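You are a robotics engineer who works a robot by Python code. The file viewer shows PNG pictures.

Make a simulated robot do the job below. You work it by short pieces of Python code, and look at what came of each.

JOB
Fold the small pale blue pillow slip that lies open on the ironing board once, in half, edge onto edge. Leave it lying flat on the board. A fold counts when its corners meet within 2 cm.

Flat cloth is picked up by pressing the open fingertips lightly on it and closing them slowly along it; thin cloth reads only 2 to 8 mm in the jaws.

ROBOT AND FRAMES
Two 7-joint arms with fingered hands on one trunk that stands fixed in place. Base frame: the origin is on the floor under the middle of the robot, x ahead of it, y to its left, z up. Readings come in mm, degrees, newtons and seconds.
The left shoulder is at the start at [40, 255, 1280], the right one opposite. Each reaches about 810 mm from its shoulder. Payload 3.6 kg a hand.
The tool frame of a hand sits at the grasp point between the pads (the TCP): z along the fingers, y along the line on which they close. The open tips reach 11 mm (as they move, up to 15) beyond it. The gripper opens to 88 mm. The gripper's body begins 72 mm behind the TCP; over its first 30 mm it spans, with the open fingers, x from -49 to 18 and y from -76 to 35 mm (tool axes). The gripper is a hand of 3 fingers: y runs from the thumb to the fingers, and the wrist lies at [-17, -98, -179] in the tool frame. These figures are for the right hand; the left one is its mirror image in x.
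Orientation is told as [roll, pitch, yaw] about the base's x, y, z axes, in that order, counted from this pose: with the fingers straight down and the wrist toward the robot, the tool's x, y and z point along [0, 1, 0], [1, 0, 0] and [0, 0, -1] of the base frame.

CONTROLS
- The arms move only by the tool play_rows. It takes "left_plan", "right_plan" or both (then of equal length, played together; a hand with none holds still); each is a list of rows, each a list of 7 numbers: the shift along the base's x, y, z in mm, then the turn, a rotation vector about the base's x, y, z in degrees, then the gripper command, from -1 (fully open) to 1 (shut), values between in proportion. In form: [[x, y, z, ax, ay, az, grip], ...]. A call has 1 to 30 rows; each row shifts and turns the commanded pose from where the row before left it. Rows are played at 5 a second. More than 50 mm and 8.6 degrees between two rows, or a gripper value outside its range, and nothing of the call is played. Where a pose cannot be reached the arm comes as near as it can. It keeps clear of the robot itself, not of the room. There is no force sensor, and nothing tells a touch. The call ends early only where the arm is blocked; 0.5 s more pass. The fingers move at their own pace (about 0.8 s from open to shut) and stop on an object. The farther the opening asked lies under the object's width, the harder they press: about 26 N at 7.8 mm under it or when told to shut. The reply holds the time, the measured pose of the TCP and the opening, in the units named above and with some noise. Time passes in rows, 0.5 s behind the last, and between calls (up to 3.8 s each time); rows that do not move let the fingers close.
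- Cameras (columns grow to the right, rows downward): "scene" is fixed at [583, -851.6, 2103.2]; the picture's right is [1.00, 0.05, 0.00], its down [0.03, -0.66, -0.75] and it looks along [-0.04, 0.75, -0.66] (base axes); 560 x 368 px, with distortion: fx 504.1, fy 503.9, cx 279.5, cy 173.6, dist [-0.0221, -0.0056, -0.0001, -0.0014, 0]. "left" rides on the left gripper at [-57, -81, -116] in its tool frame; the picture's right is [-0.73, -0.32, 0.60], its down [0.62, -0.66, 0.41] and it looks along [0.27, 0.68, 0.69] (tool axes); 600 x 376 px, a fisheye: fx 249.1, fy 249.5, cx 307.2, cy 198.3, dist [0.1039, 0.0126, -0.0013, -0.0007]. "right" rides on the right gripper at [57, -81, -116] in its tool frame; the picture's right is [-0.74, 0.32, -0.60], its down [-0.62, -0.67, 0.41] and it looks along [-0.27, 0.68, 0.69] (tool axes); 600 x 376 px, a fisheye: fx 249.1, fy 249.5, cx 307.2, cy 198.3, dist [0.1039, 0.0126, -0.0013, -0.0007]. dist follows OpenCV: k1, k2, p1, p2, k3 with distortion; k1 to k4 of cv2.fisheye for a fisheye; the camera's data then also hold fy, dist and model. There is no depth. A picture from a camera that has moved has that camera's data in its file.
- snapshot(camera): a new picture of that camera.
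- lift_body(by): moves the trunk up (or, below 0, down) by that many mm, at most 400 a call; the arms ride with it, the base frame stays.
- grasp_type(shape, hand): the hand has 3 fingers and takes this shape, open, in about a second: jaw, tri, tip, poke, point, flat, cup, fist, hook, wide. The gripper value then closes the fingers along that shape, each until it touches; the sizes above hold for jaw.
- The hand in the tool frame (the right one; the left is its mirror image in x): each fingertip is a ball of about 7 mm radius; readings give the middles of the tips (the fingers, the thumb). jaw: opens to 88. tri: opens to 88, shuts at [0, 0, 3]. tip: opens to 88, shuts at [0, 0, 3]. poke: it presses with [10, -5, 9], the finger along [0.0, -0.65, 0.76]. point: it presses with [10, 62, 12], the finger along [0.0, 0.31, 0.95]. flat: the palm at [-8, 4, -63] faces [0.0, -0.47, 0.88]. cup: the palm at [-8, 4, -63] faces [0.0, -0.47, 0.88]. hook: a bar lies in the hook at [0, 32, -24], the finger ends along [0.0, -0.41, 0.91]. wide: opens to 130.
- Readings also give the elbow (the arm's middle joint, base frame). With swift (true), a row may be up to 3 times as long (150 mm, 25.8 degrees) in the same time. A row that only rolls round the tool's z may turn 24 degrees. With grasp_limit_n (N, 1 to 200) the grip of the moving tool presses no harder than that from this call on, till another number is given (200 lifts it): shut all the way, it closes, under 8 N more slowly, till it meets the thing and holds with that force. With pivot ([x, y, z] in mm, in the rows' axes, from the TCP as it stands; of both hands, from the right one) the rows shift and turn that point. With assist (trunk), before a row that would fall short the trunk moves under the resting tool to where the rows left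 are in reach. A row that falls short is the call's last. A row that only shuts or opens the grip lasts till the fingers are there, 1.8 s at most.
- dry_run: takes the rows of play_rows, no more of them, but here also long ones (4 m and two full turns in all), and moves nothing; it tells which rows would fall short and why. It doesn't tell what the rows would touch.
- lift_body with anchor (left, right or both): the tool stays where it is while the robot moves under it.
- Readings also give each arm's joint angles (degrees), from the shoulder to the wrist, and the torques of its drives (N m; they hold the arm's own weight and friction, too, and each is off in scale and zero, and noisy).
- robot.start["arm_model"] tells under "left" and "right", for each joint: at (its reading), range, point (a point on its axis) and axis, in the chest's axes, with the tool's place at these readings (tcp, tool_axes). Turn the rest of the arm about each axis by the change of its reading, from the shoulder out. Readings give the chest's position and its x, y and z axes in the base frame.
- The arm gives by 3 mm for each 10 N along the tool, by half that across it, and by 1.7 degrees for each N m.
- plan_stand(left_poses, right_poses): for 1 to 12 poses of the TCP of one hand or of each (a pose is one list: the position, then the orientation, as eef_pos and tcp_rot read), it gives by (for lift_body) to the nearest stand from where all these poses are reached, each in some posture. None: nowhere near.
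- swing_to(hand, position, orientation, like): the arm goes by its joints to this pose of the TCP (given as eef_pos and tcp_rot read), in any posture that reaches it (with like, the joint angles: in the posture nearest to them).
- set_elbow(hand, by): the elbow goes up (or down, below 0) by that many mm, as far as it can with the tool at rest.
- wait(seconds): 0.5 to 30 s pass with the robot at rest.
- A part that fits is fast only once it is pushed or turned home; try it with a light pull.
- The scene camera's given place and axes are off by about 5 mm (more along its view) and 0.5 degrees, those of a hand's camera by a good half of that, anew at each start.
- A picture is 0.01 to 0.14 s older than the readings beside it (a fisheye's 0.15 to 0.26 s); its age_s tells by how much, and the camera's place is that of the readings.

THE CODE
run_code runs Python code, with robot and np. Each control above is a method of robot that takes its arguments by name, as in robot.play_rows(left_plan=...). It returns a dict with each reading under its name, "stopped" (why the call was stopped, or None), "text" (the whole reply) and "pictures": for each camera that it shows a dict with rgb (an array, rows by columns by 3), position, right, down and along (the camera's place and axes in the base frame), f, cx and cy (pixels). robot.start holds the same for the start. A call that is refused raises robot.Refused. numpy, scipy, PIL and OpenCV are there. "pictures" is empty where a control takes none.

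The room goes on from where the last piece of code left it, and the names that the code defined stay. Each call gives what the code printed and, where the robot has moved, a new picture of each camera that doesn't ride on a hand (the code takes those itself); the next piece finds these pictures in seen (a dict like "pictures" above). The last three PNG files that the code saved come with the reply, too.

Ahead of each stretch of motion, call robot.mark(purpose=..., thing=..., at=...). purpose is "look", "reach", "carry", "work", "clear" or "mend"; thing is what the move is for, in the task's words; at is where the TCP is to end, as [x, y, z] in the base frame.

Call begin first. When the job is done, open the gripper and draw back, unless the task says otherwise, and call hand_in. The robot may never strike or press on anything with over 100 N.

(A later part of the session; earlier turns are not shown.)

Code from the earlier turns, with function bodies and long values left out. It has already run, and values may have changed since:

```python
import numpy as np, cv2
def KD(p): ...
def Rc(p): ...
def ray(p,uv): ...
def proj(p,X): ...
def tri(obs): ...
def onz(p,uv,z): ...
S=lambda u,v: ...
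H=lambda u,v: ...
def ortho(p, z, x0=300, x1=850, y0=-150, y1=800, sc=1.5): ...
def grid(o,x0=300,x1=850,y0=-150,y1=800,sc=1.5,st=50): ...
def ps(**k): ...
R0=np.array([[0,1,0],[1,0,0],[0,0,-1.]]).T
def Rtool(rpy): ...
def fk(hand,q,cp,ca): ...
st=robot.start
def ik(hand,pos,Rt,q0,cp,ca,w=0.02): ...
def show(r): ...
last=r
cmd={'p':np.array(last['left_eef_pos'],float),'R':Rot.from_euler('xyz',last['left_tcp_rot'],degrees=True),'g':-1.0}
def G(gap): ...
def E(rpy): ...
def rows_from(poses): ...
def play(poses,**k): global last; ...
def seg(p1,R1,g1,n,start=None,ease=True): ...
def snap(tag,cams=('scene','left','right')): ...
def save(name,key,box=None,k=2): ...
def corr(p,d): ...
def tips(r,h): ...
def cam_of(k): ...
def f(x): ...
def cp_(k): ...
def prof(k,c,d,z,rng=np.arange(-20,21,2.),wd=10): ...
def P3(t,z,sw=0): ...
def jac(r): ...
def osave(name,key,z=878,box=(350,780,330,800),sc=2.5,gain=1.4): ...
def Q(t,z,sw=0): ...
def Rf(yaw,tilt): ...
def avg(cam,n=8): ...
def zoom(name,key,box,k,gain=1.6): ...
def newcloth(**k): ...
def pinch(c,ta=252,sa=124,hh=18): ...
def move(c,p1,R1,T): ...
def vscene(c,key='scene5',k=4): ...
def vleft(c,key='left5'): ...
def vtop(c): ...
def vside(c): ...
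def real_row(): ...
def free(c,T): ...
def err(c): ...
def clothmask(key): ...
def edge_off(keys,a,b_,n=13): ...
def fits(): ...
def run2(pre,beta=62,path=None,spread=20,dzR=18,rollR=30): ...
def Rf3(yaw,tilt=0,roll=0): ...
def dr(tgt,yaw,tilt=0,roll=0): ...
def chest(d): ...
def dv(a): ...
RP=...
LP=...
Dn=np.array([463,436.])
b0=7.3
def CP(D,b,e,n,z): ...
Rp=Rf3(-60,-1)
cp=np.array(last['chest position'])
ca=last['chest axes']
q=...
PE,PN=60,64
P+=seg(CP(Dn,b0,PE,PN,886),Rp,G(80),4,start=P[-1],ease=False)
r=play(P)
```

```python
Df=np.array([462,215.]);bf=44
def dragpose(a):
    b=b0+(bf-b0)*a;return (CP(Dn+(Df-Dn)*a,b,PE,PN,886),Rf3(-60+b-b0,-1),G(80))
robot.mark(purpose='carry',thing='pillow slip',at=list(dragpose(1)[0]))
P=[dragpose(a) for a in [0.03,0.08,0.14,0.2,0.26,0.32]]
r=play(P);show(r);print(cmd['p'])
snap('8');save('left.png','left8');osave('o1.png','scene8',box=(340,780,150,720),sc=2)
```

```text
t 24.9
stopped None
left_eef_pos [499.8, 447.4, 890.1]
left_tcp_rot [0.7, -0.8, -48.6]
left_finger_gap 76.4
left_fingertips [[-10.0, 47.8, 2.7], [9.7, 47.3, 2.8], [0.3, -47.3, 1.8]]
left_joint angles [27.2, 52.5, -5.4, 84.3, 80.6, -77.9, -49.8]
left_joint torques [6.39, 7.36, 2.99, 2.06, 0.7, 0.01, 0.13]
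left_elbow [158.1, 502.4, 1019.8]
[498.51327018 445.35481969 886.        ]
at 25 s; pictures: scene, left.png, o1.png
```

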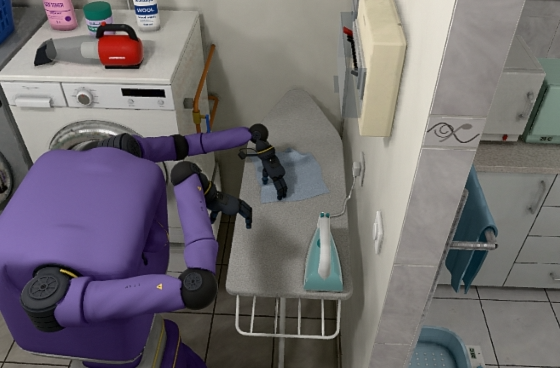

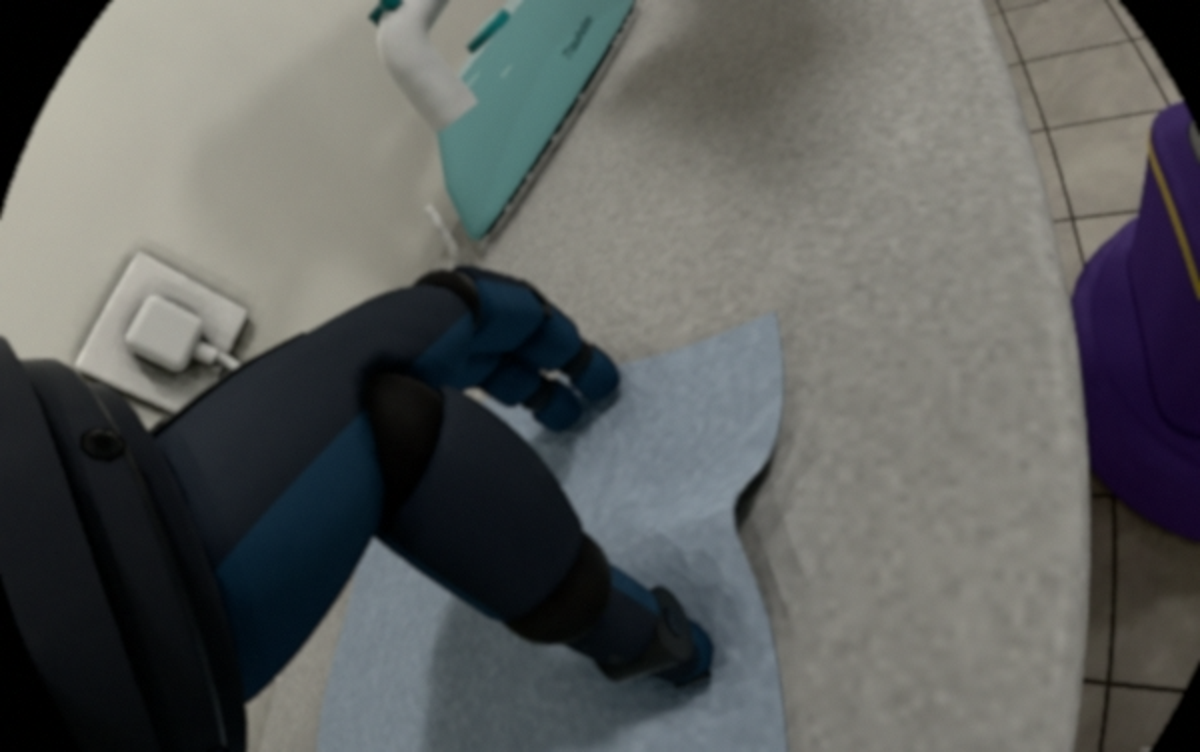

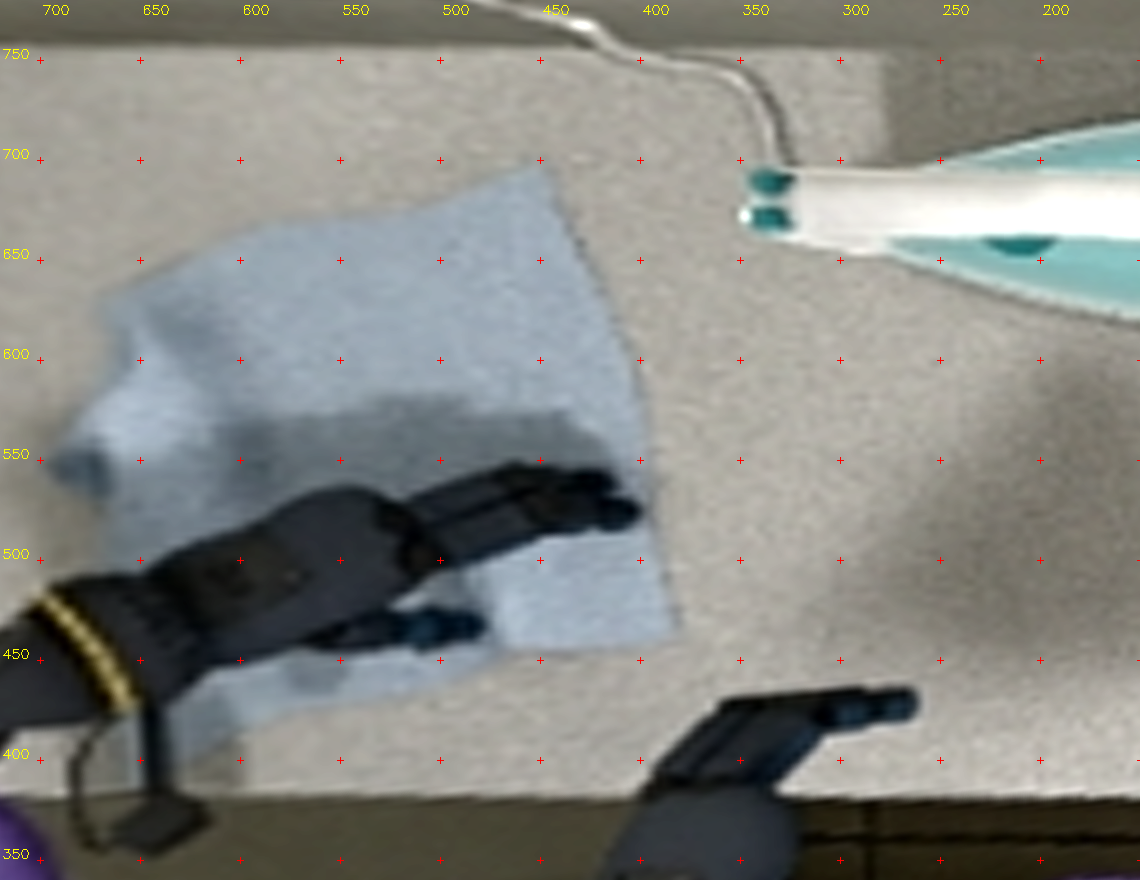

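```python
P=[dragpose(a) for a in np.linspace(0.32,0.74,8)[1:]]
r=play(P);show(r);print(cmd['p'])
snap('9');save('left.png','left9');osave('o1.png','scene9',box=(300,780,150,720),sc=2);osave('o2.png','right9',box=(300,780,150,720),sc=2)
```

```text
t 28.9
stopped None
left_eef_pos [474.8, 359.8, 890.4]
left_tcp_rot [0.3, -1.1, -33.1]
left_finger_gap 73.6
left_fingertips [[-9.0, 47.8, 4.1], [9.7, 47.8, 3.7], [-0.8, -44.3, 2.2]]
left_joint angles [16.1, 50.4, -4.9, 109.0, 63.2, -70.9, -14.8]
left_joint torques [5.24, 6.79, 2.76, 2.32, 0.57, 0.23, 0.13]
left_elbow [122.6, 493.8, 999.5]
[475.52114388 359.17875266 886.        ]
at 29 s; pictures: scene, left.png, o1.png, o2.png
```

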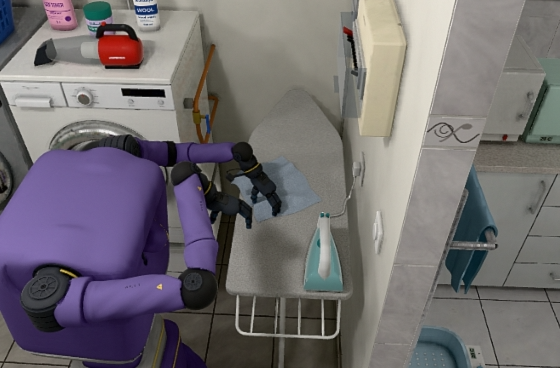

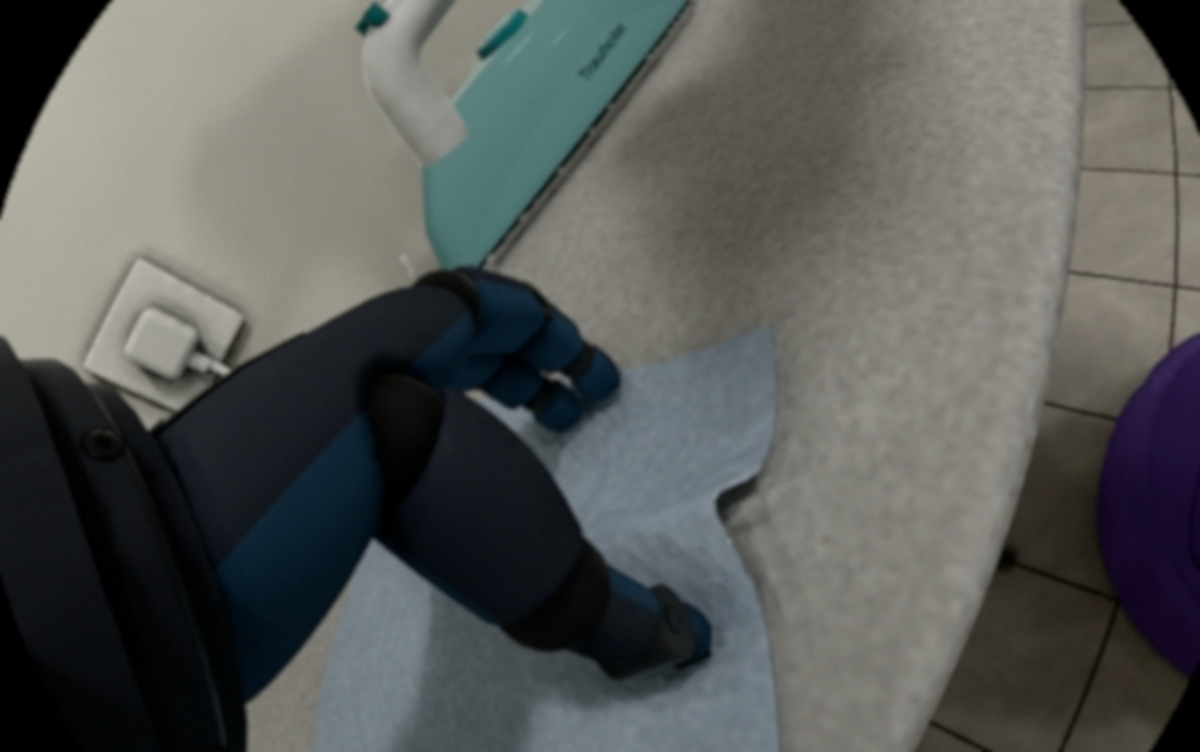

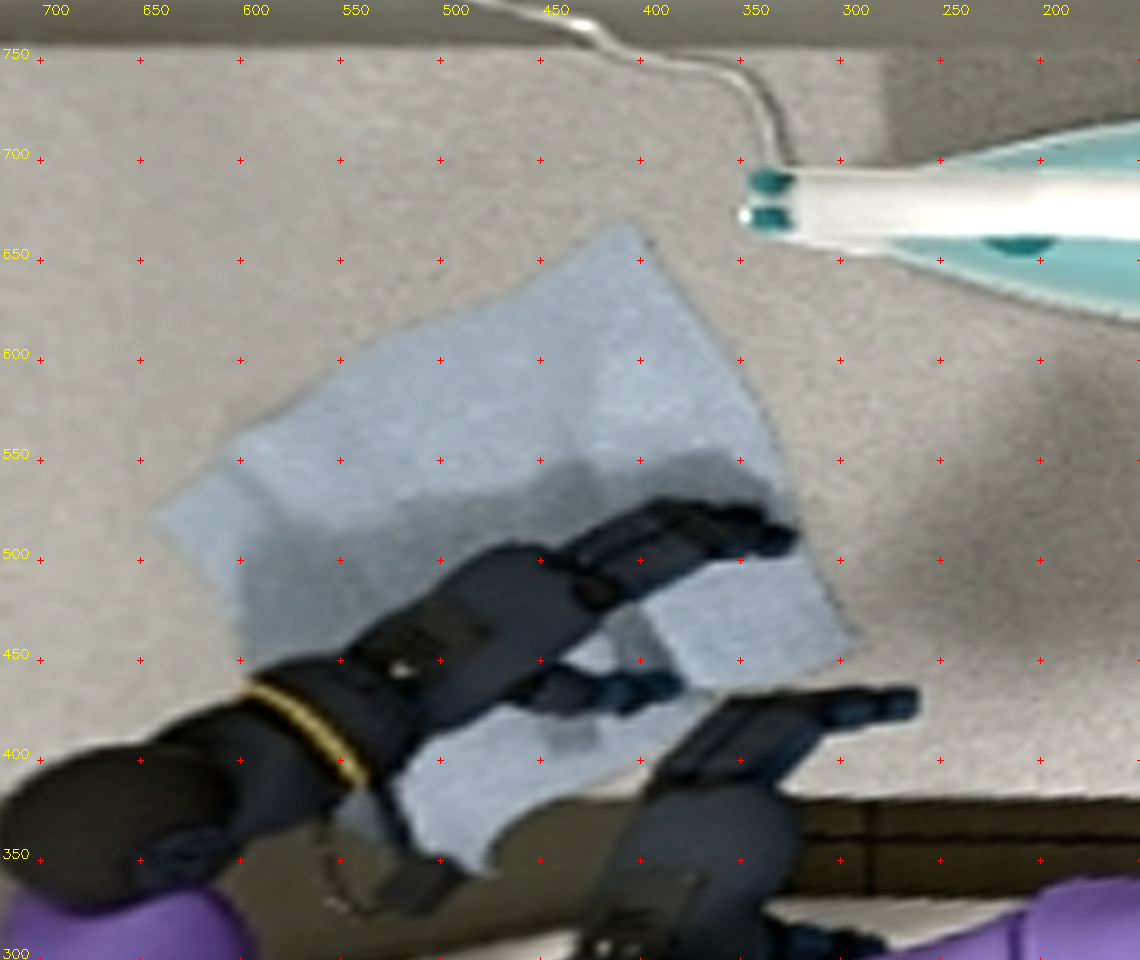

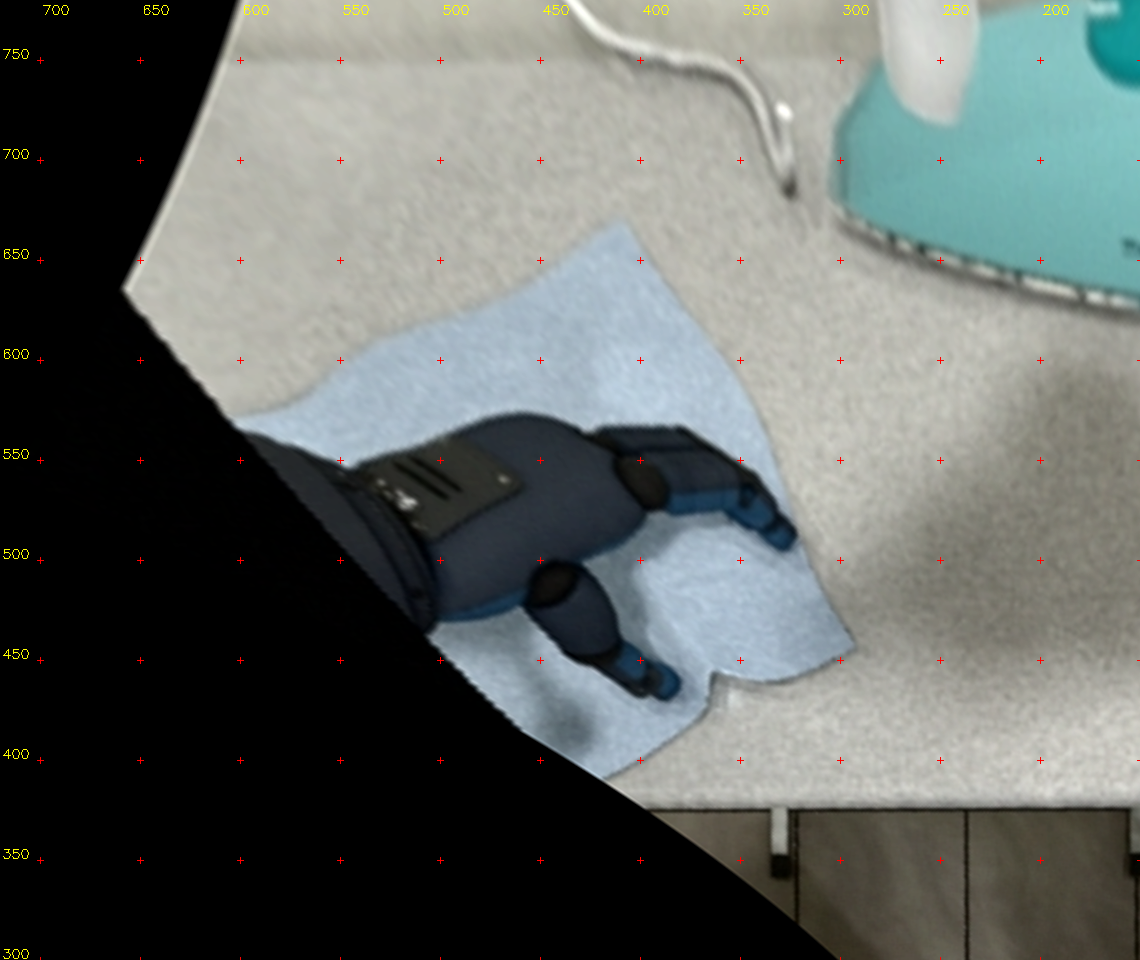

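```python
P=[dragpose(a) for a in [0.79,0.85,0.91,0.97,1.03,1.07]]
P=[(p+[6*(i+1)/6,0,0],R,g) for i,(p,R,g) in enumerate(P)]
P+=[(P[-1][0]+[0,0,dz],P[-1][1],G(80)) for dz in (8,25)]
print(robot.dry_run(left_plan=rows_from(P))['text'])
r=play(P);show(r);print(cmd['p'])
snap('10');save('left.png','left10');osave('o1.png','scene10',box=(300,780,150,720),sc=2);osave('o2.png','right10',box=(300,780,150,720),sc=2)
```

```text
every row is in reach
left fingertips at the last pose, as now bent (base frame): [[504.0, 260.0, 910.0], [511.0, 279.0, 910.0], [421.0, 301.0, 910.0]]
t 33.9
stopped None
left_eef_pos [462.7, 288.2, 911.2]
left_tcp_rot [0.1, -0.8, -21.0]
left_finger_gap 80.8
left_fingertips [[-10.5, 48.0, 2.5], [9.7, 48.1, 2.4], [-0.2, -47.8, 2.2]]
left_joint angles [19.0, 43.6, -10.9, 123.5, 44.4, -80.6, 11.6]
left_joint torques [7.98, 6.52, 3.78, 3.01, -0.09, 0.4, 0.04]
left_elbow [140.7, 464.5, 971.0]
[462.70185137 287.10092247 911.        ]
at 34 s; pictures: scene, left.png, o1.png, o2.png
```

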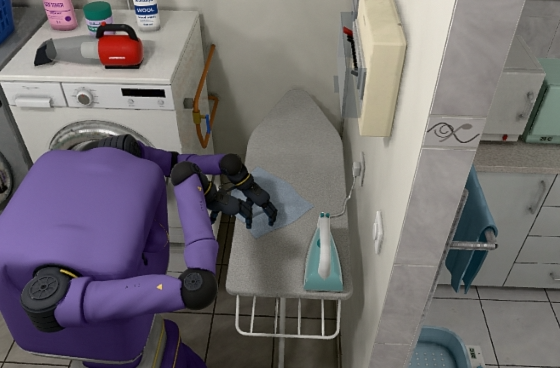

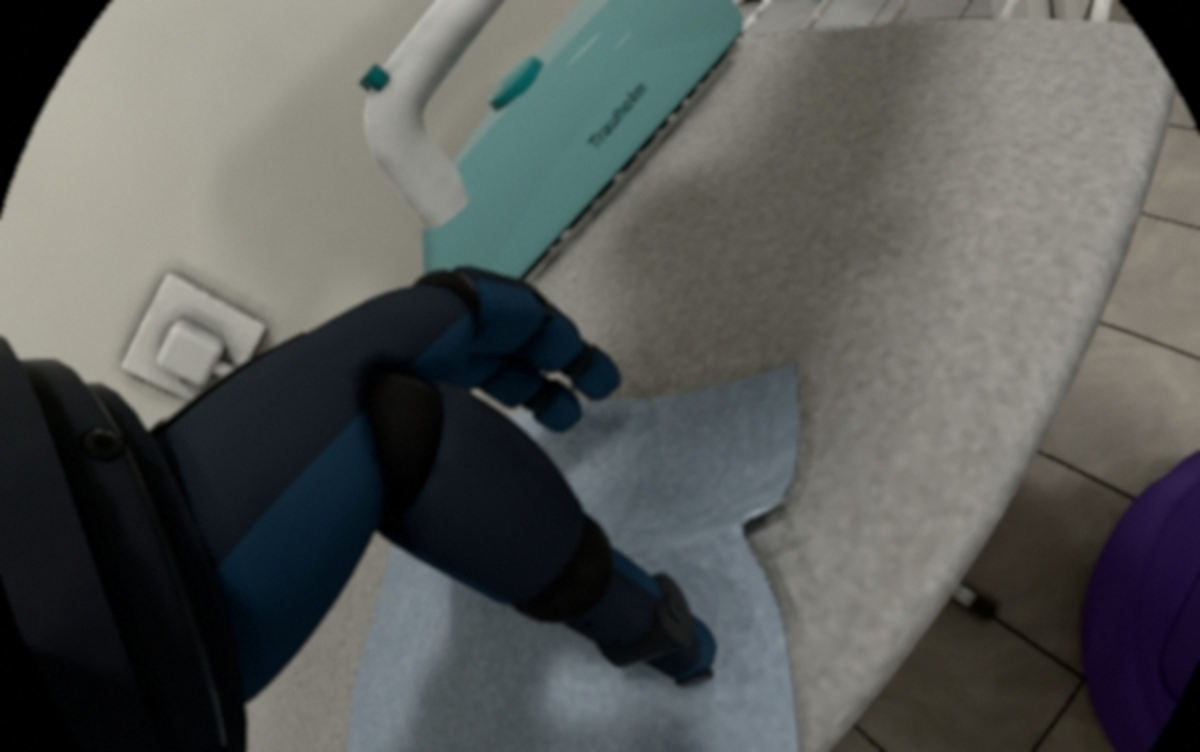

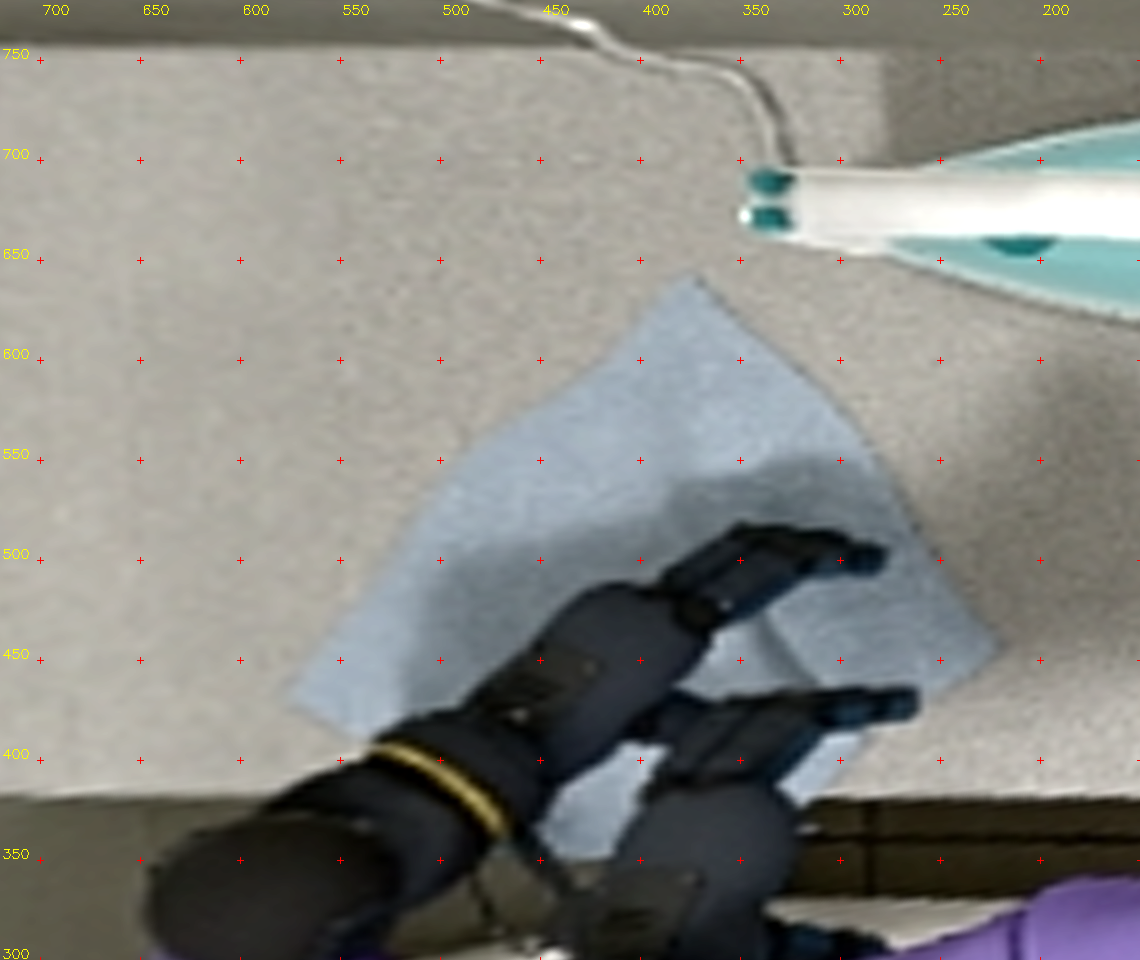

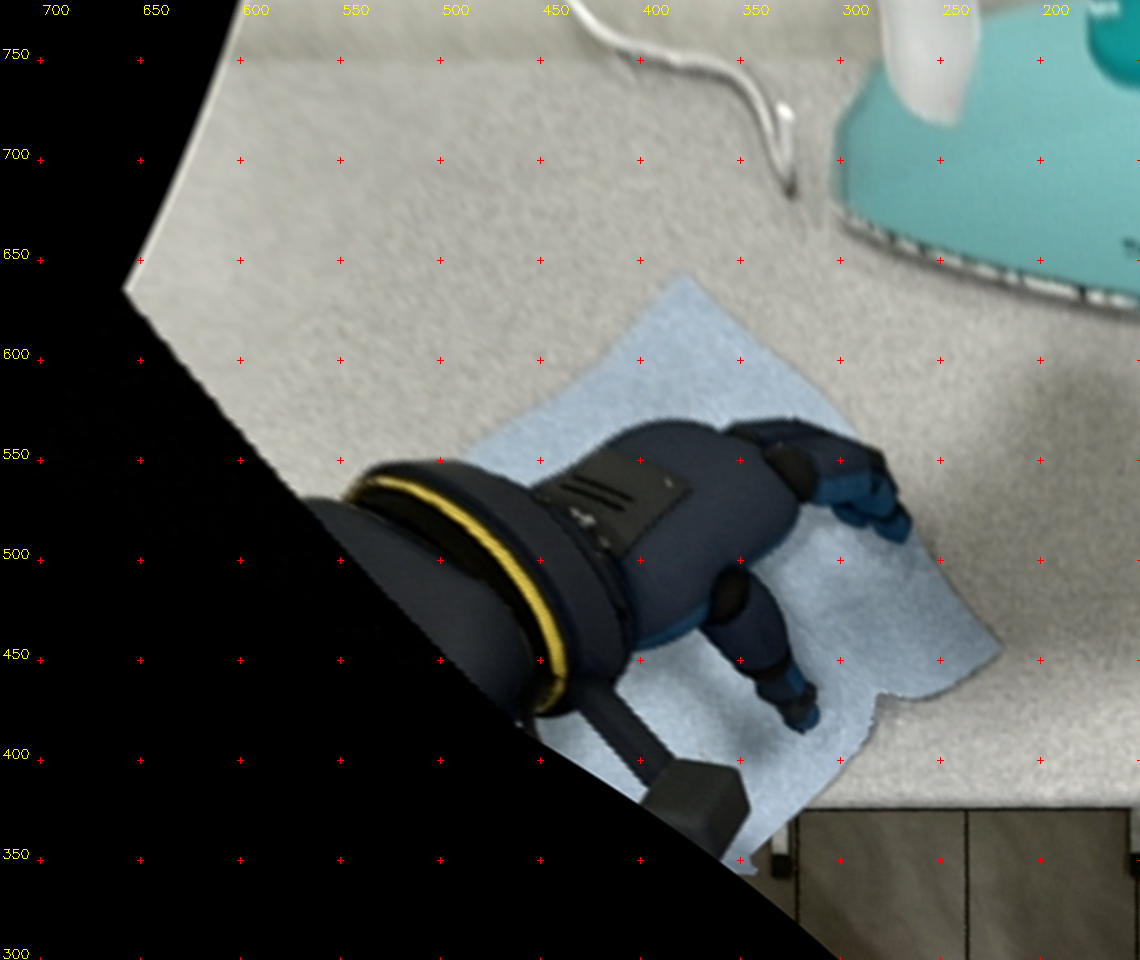

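```python
print(last['right_eef_pos'],last['right_tcp_rot'],last['right_joint angles'],last['chest position'])
CM={'left':cmd,'right':{'p':np.array(last['right_eef_pos'],float),'R':E(last['right_tcp_rot']),'g':-1.0}}
def rows_h(h,poses):
    p,R=CM[h]['p'],CM[h]['R'];rows=[]
    for (pp,RR,g) in poses:
        rows.append([*map(float,np.array(pp)-p),*map(float,np.degrees((RR*R.inv()).as_rotvec())),float(np.clip(g,-1,1))]);p,R=np.array(pp,float),RR
    return rows
def now(h): return (CM[h]['p'].copy(),CM[h]['R'],CM[h]['g'])
def plans(L_,R_): return {h+'_plan':rows_h(h,P_) for h,P_ in (('left',L_),('right',R_)) if P_}
def dry2(L_=None,R_=None): print(robot.dry_run(**plans(L_,R_))['text'])
def play2(L_=None,R_=None,**k):
    global last
    r=robot.play_rows(**plans(L_,R_),**k);last=r
    for h,P_ in (('left',L_),('right',R_)):
        if not P_: continue
        if r['stopped']: CM[h].update(p=np.array(r[h+'_eef_pos'],float),R=E(r[h+'_tcp_rot']),g=P_[-1][2])
        else: CM[h].update(p=np.array(P_[-1][0],float),R=P_[-1][1],g=P_[-1][2])
    return r
def show2(r):
    print('t',r['t'],'stopped',r['stopped'],'chest',r['chest position'])
    for h in ('left','right'):
        print(h,r[h+'_eef_pos'],'cmd',CM[h]['p'].round(1),r[h+'_tcp_rot'],'gap',r[h+'_finger_gap'],'elbow',r[h+'_elbow']);print('   q',r[h+'_joint angles'],'tq',r[h+'_joint torques'])
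D2=np.array([455.5,219]);C2=np.array([643,377.])
pL=C2-19*dv(47)+35*dv(137);pR=D2+32*dv(80)
LP=seg([*pL,925],Rf3(-43,-1),G(42),12,start=now('left'));LP=[(p+[0,0,14*np.sin(np.pi*(i+1)/12)],R,g) for i,(p,R,g) in enumerate(LP)]
RP=seg([*(pR-[0,8]),1012],Rf3(80,-1),G(36),12,start=now('right'))
dry2(LP,RP);print(pL,pR)
```

```text
[406.9, 72.8, 1112.2] [-0.1, 0.1, 0.0] [97.3, -2.5, -71.8, 106.0, 57.6, -115.4, 95.1] [44.8, 1.7, 1192.0]
every row is in reach
left fingertips at the last pose, as now bent (base frame): [[632.0, 346.0, 925.0], [646.0, 361.0, 925.0], [569.0, 419.0, 924.0]]
right fingertips at the last pose, as now bent (base frame): [[458.0, 293.0, 1012.0], [478.0, 290.0, 1012.0], [451.0, 191.0, 1012.0]]
[604.4446516  386.97422227] [461.05674169 250.5138481 ]
at 34 s; pictures: scene
```

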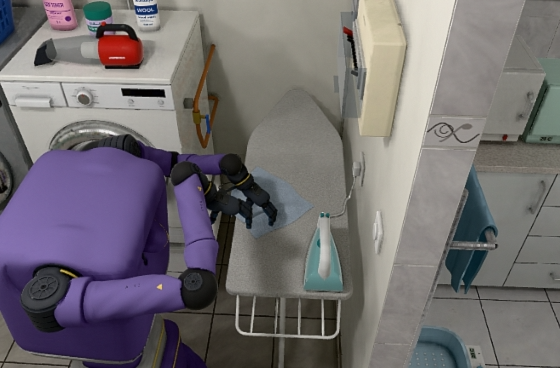

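```python
robot.mark(purpose='reach',thing='pillow slip',at=[*pR,927])
r=play2(LP,RP);show2(r)
r=robot.lift_body(by=-85,anchor='left');last=r
CM['right'].update(p=np.array(r['right_eef_pos'],float),R=E(r['right_tcp_rot']))
show2(r);print(r['chest axes'])
snap('11');save('left.png','left11');save('right.png','right11');osave('o1.png','scene11',box=(300,780,150,720),sc=2)
```

```text
t 37.4 stopped None chest [44.7, 2.4, 1189.8]
left [603.8, 385.7, 927.4] cmd [604.4 387.  925. ] [-0.1, -1.3, -43.1] gap 41.0 elbow [257.8, 444.8, 1037.6]
   q [51.8, 39.1, -17.7, 69.0, 67.8, -79.7, -41.5] tq [12.56, 6.01, 3.62, 3.59, 0.32, 0.27, 0.06]
right [458.9, 241.3, 1015.1] cmd [ 461.1  242.5 1012. ] [-0.1, -1.0, 80.1] gap 36.4 elbow [350.3, -131.1, 1183.1]
   q [94.1, -17.6, -86.0, 57.5, 89.6, -55.0, -6.3] tq [17.64, -0.46, 6.18, 0.22, 0.08, 0.36, 0.04]
t 39.4 stopped None chest [72.6, 2.7, 1105.4]
left [603.3, 386.5, 929.3] cmd [604.4 387.  925. ] [0.0, -1.3, -43.0] gap 41.2 elbow [279.9, 463.4, 974.3]
   q [59.2, 43.6, -14.7, 80.4, 70.4, -90.0, -32.1] tq [11.9, 4.91, 3.49, 2.58, 0.21, 0.42, 0.01]
right [458.4, 241.0, 929.6] cmd [458.4 241.  929.6] [0.0, -0.9, 80.0] gap 36.4 elbow [358.1, -121.6, 1017.5]
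   q [80.2, -20.6, -62.0, 65.7, 59.5, -73.6, -5.0] tq [15.83, -2.9, 4.89, 2.26, 0.22, 0.46, -0.09]
[[0.9837, -0.0003, -0.1797], [0.0, 1.0, -0.0017], [0.1797, 0.0016, 0.9837]]
at 39 s; pictures: scene, left.png, right.png, o1.png
```

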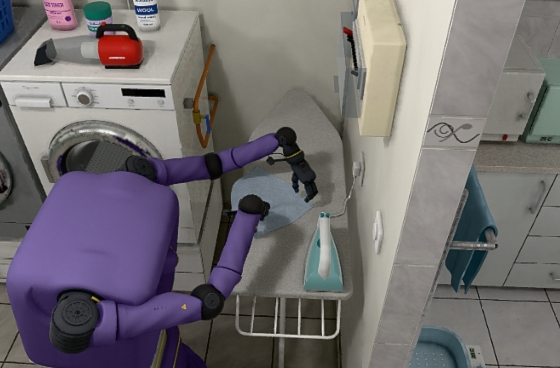

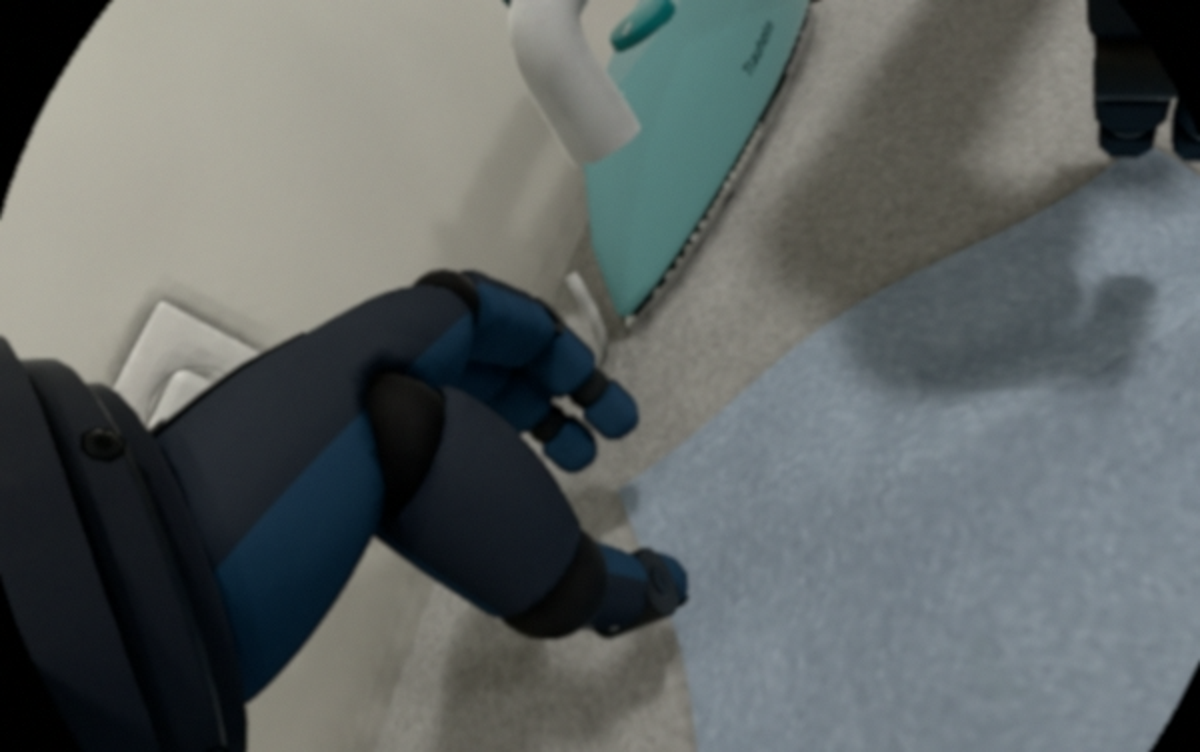

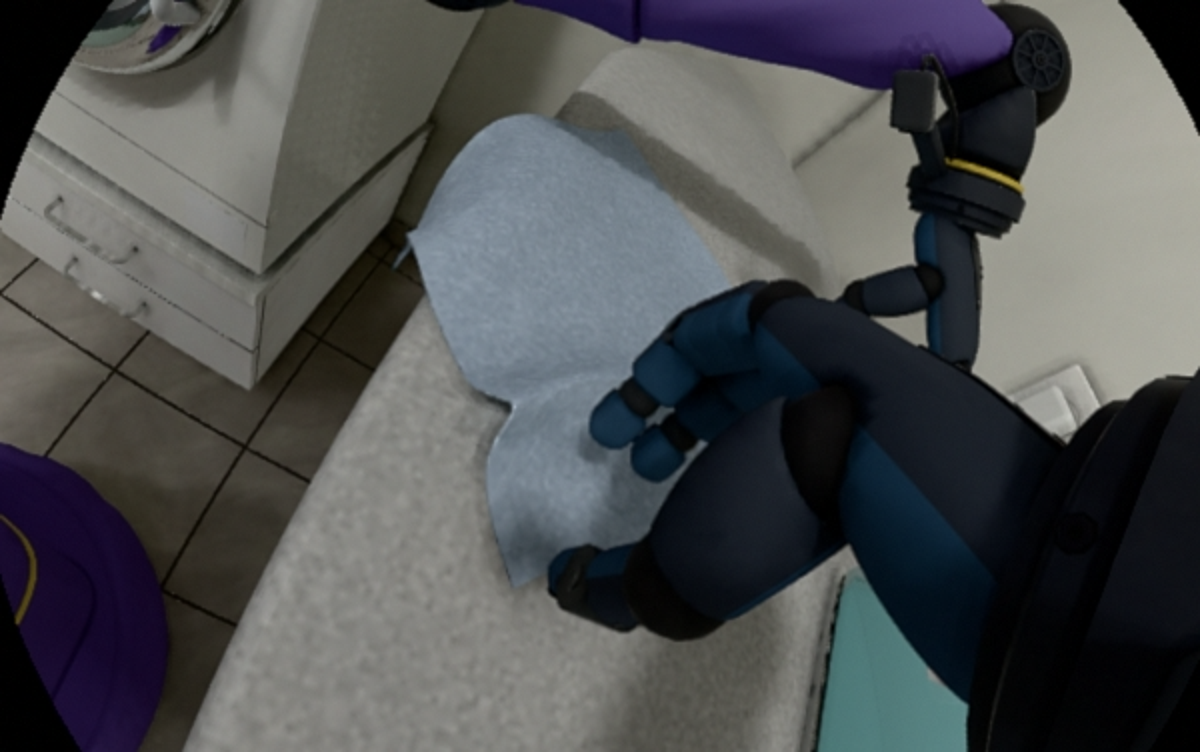

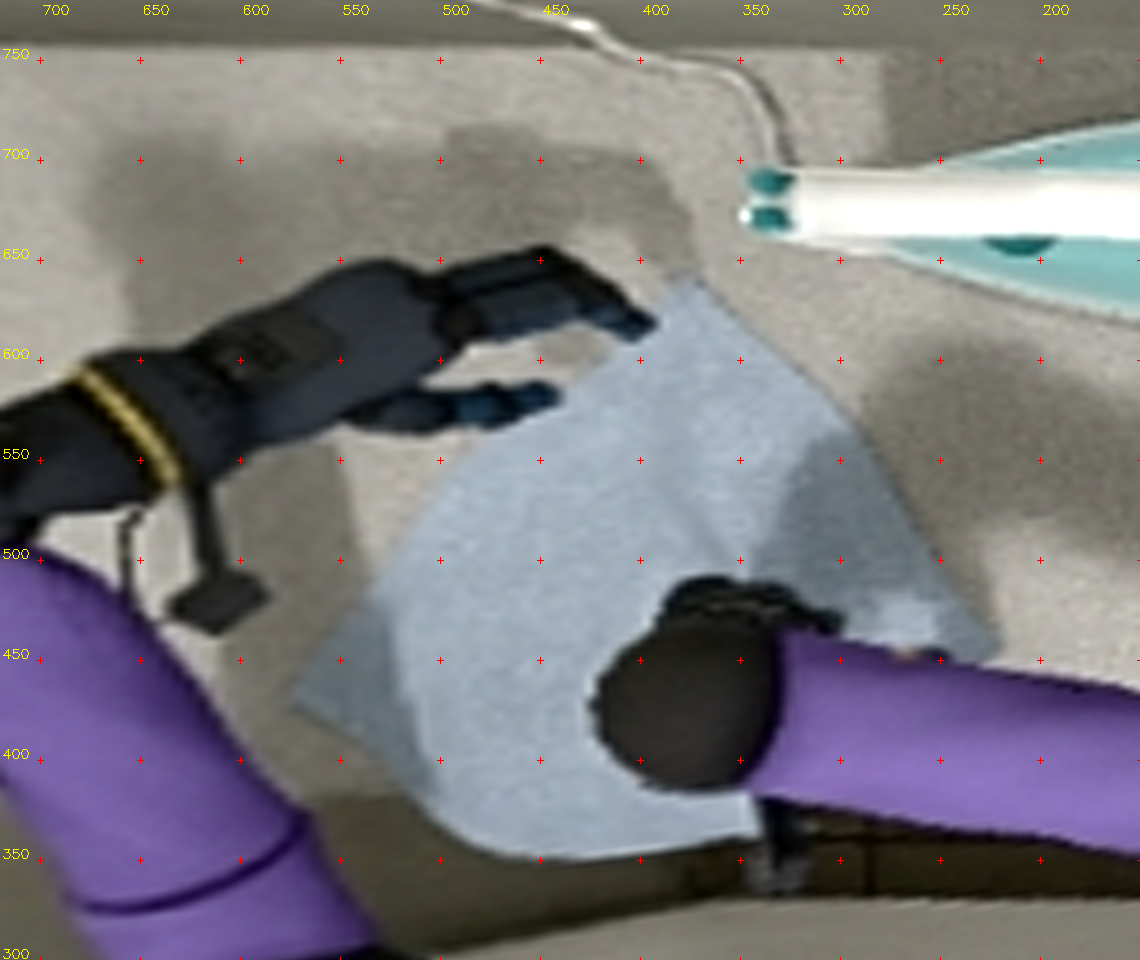

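```python
for z in (877,879): print(z,onz(cp_('left11'),H(620,490),z).round(1),onz(cp_('right11'),H(513,588),z).round(1))
osave('o1.png','left11',z=878.5,box=(530,700,300,470),sc=5,gain=1.5);osave('o2.png','right11',z=878.5,box=(380,550,170,340),sc=5,gain=1.5)
```

```text
877 [648.6 378.9 877. ] [457.4 218.9 877. ]
879 [646.8 379.2 879. ] [456.5 218.3 879. ]
at 39 s; pictures: o1.png, o2.png
```

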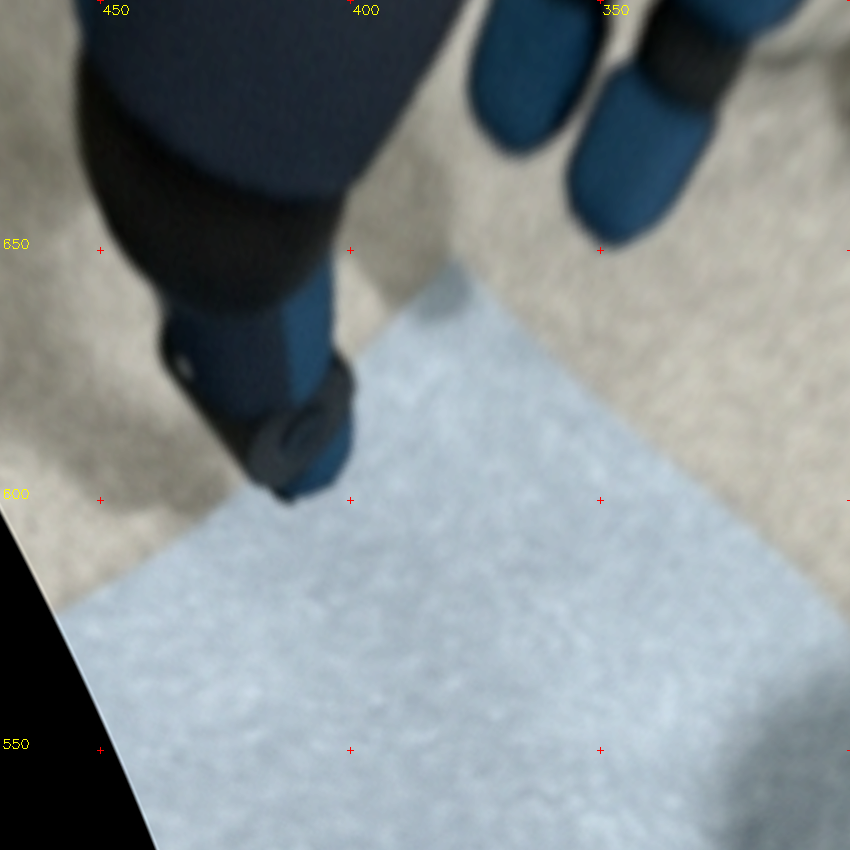

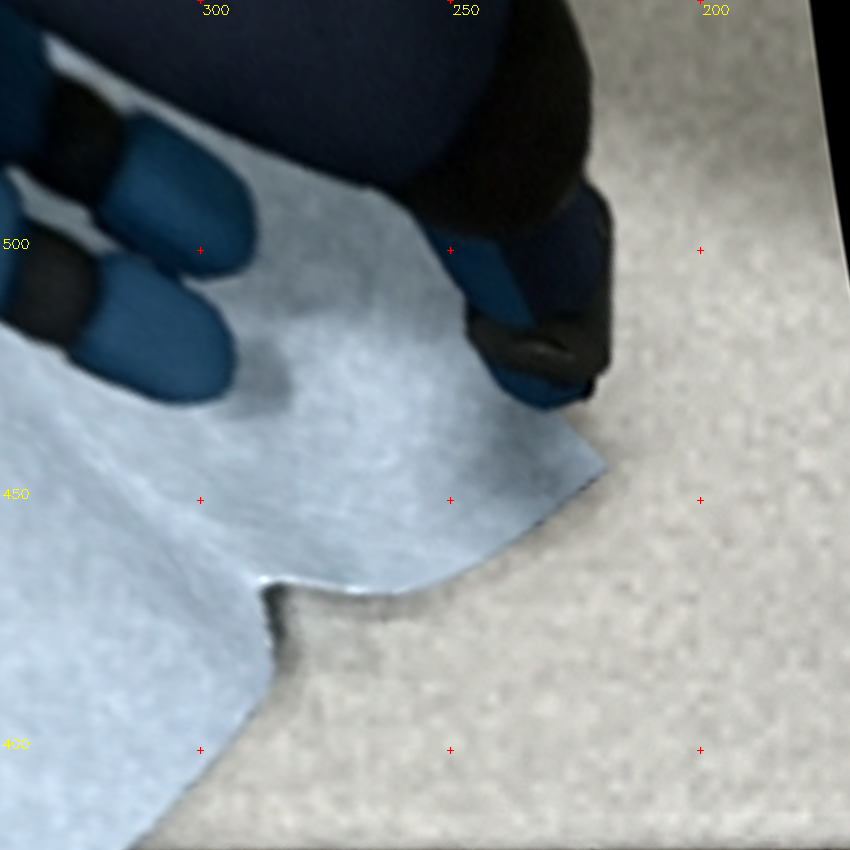

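```python
D2=np.array([456.5,218.5]);pR=D2+32*dv(85)
RP=seg([*pR,900],Rf3(85,-1),G(36),4,start=now('right'))
RP+=seg([*pR,888.5],Rf3(85,-1),G(36),4,start=RP[-1],ease=False)
dry2(None,RP+[(RP[-1][0]+[0.5,8,0],RP[-1][1],G(36))])
r11=last
robot.mark(purpose='reach',thing='pillow slip',at=[*pR,889])
r=play2(None,RP);show2(r);print(tips(r,'right').round(1))
snap('12',('right',));save('right.png','right12')
```

```text
every row is in reach
right fingertips at the last pose, as now bent (base frame): [[453.0, 284.0, 885.0], [473.0, 282.0, 885.0], [459.0, 232.0, 885.0]]
t 41.2 stopped None chest [71.9, 1.9, 1106.1]
left [603.2, 386.1, 928.9] cmd [604.4 387.  925. ] [0.0, -1.3, -43.1] gap 41.2 elbow [279.9, 463.4, 974.3]
   q [59.1, 43.5, -14.8, 80.2, 70.4, -89.9, -32.2] tq [12.13, 5.35, 3.71, 2.69, 0.21, 0.41, 0.03]
right [460.0, 250.5, 891.3] cmd [459.3 250.4 888.5] [0.0, -1.1, 85.1] gap 36.7 elbow [361.6, -124.7, 1035.7]
   q [84.7, -19.9, -74.5, 58.7, 73.6, -61.9, -11.6] tq [12.42, -1.85, 2.29, 0.48, -0.17, 0.02, -0.24]
[[452.1 276.1 888.8]
 [472.6 275.  888.3]
 [458.3 223.8 888.8]]
at 41 s; pictures: scene, right.png
```

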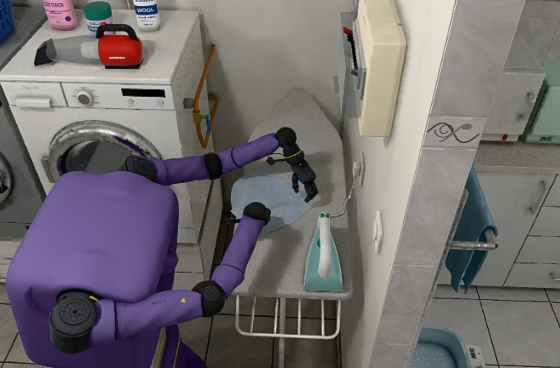

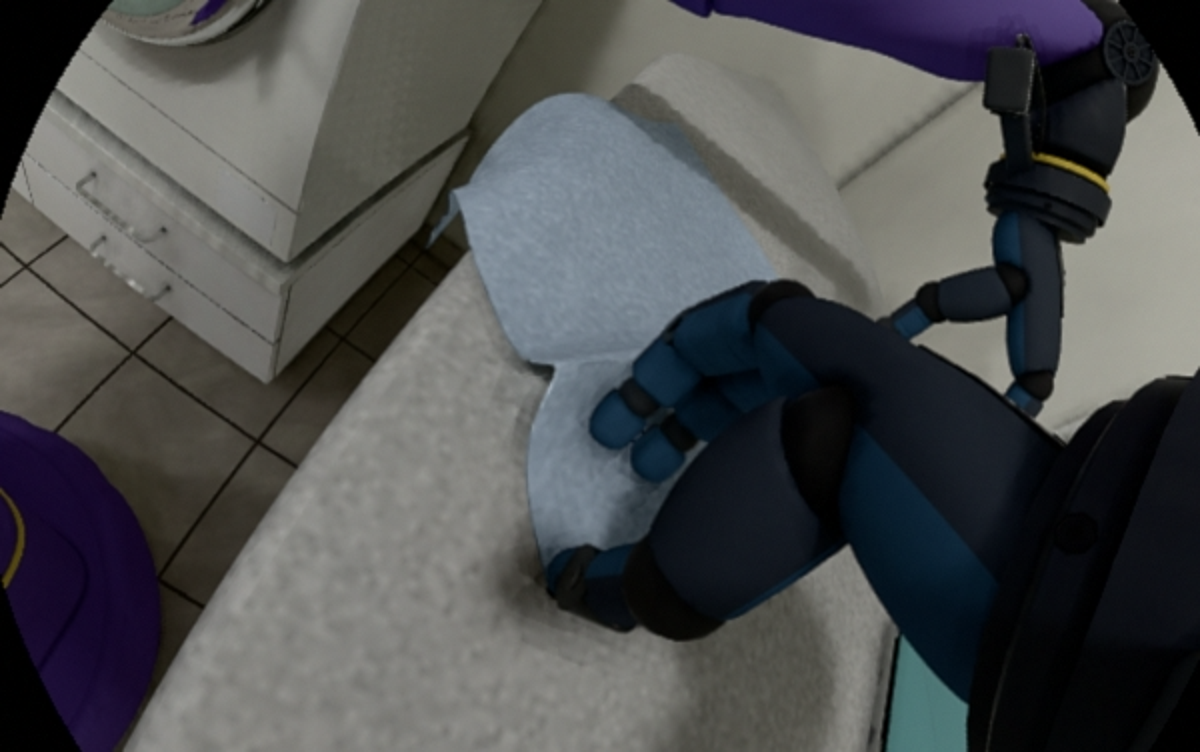

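```python
robot.mark(purpose='work',thing='pillow slip',at=[*(pR+8*dv(85)),889])
RP=seg([*(pR+8*dv(85)),888.5],Rf3(85,-1),1.0,10,start=now('right'),ease=False);RP+=[RP[-1]]
r=play2(None,RP);show2(r);print(r['right_fingertips'])
snap('13');save('right.png','right13');save('left.png','left13');osave('o1.png','left13',z=878.5,box=(400,700,170,470),sc=3.5,gain=1.5)
```

```text
t 45.0 stopped None chest [72.2, 1.8, 1105.6]
left [604.0, 384.8, 927.7] cmd [604.4 387.  925. ] [0.0, -1.3, -43.1] gap 41.2 elbow [279.9, 463.4, 974.3]
   q [59.2, 43.5, -14.8, 80.3, 70.4, -89.9, -32.1] tq [11.89, 5.5, 3.61, 2.65, 0.24, 0.35, 0.01]
right [462.3, 258.1, 890.8] cmd [460.  258.3 888.5] [-0.1, -1.3, 85.0] gap 0.0 elbow [367.6, -117.9, 1062.8]
   q [91.3, -20.5, -84.0, 55.9, 84.8, -54.9, -11.4] tq [13.34, -1.82, 3.33, 0.89, 0.32, -0.32, -0.12]
[[9.8, 4.5, 2.7], [-10.3, 4.9, 2.9], [-0.8, -3.0, 0.8]]
at 45 s; pictures: scene, right.png, left.png, o1.png
```

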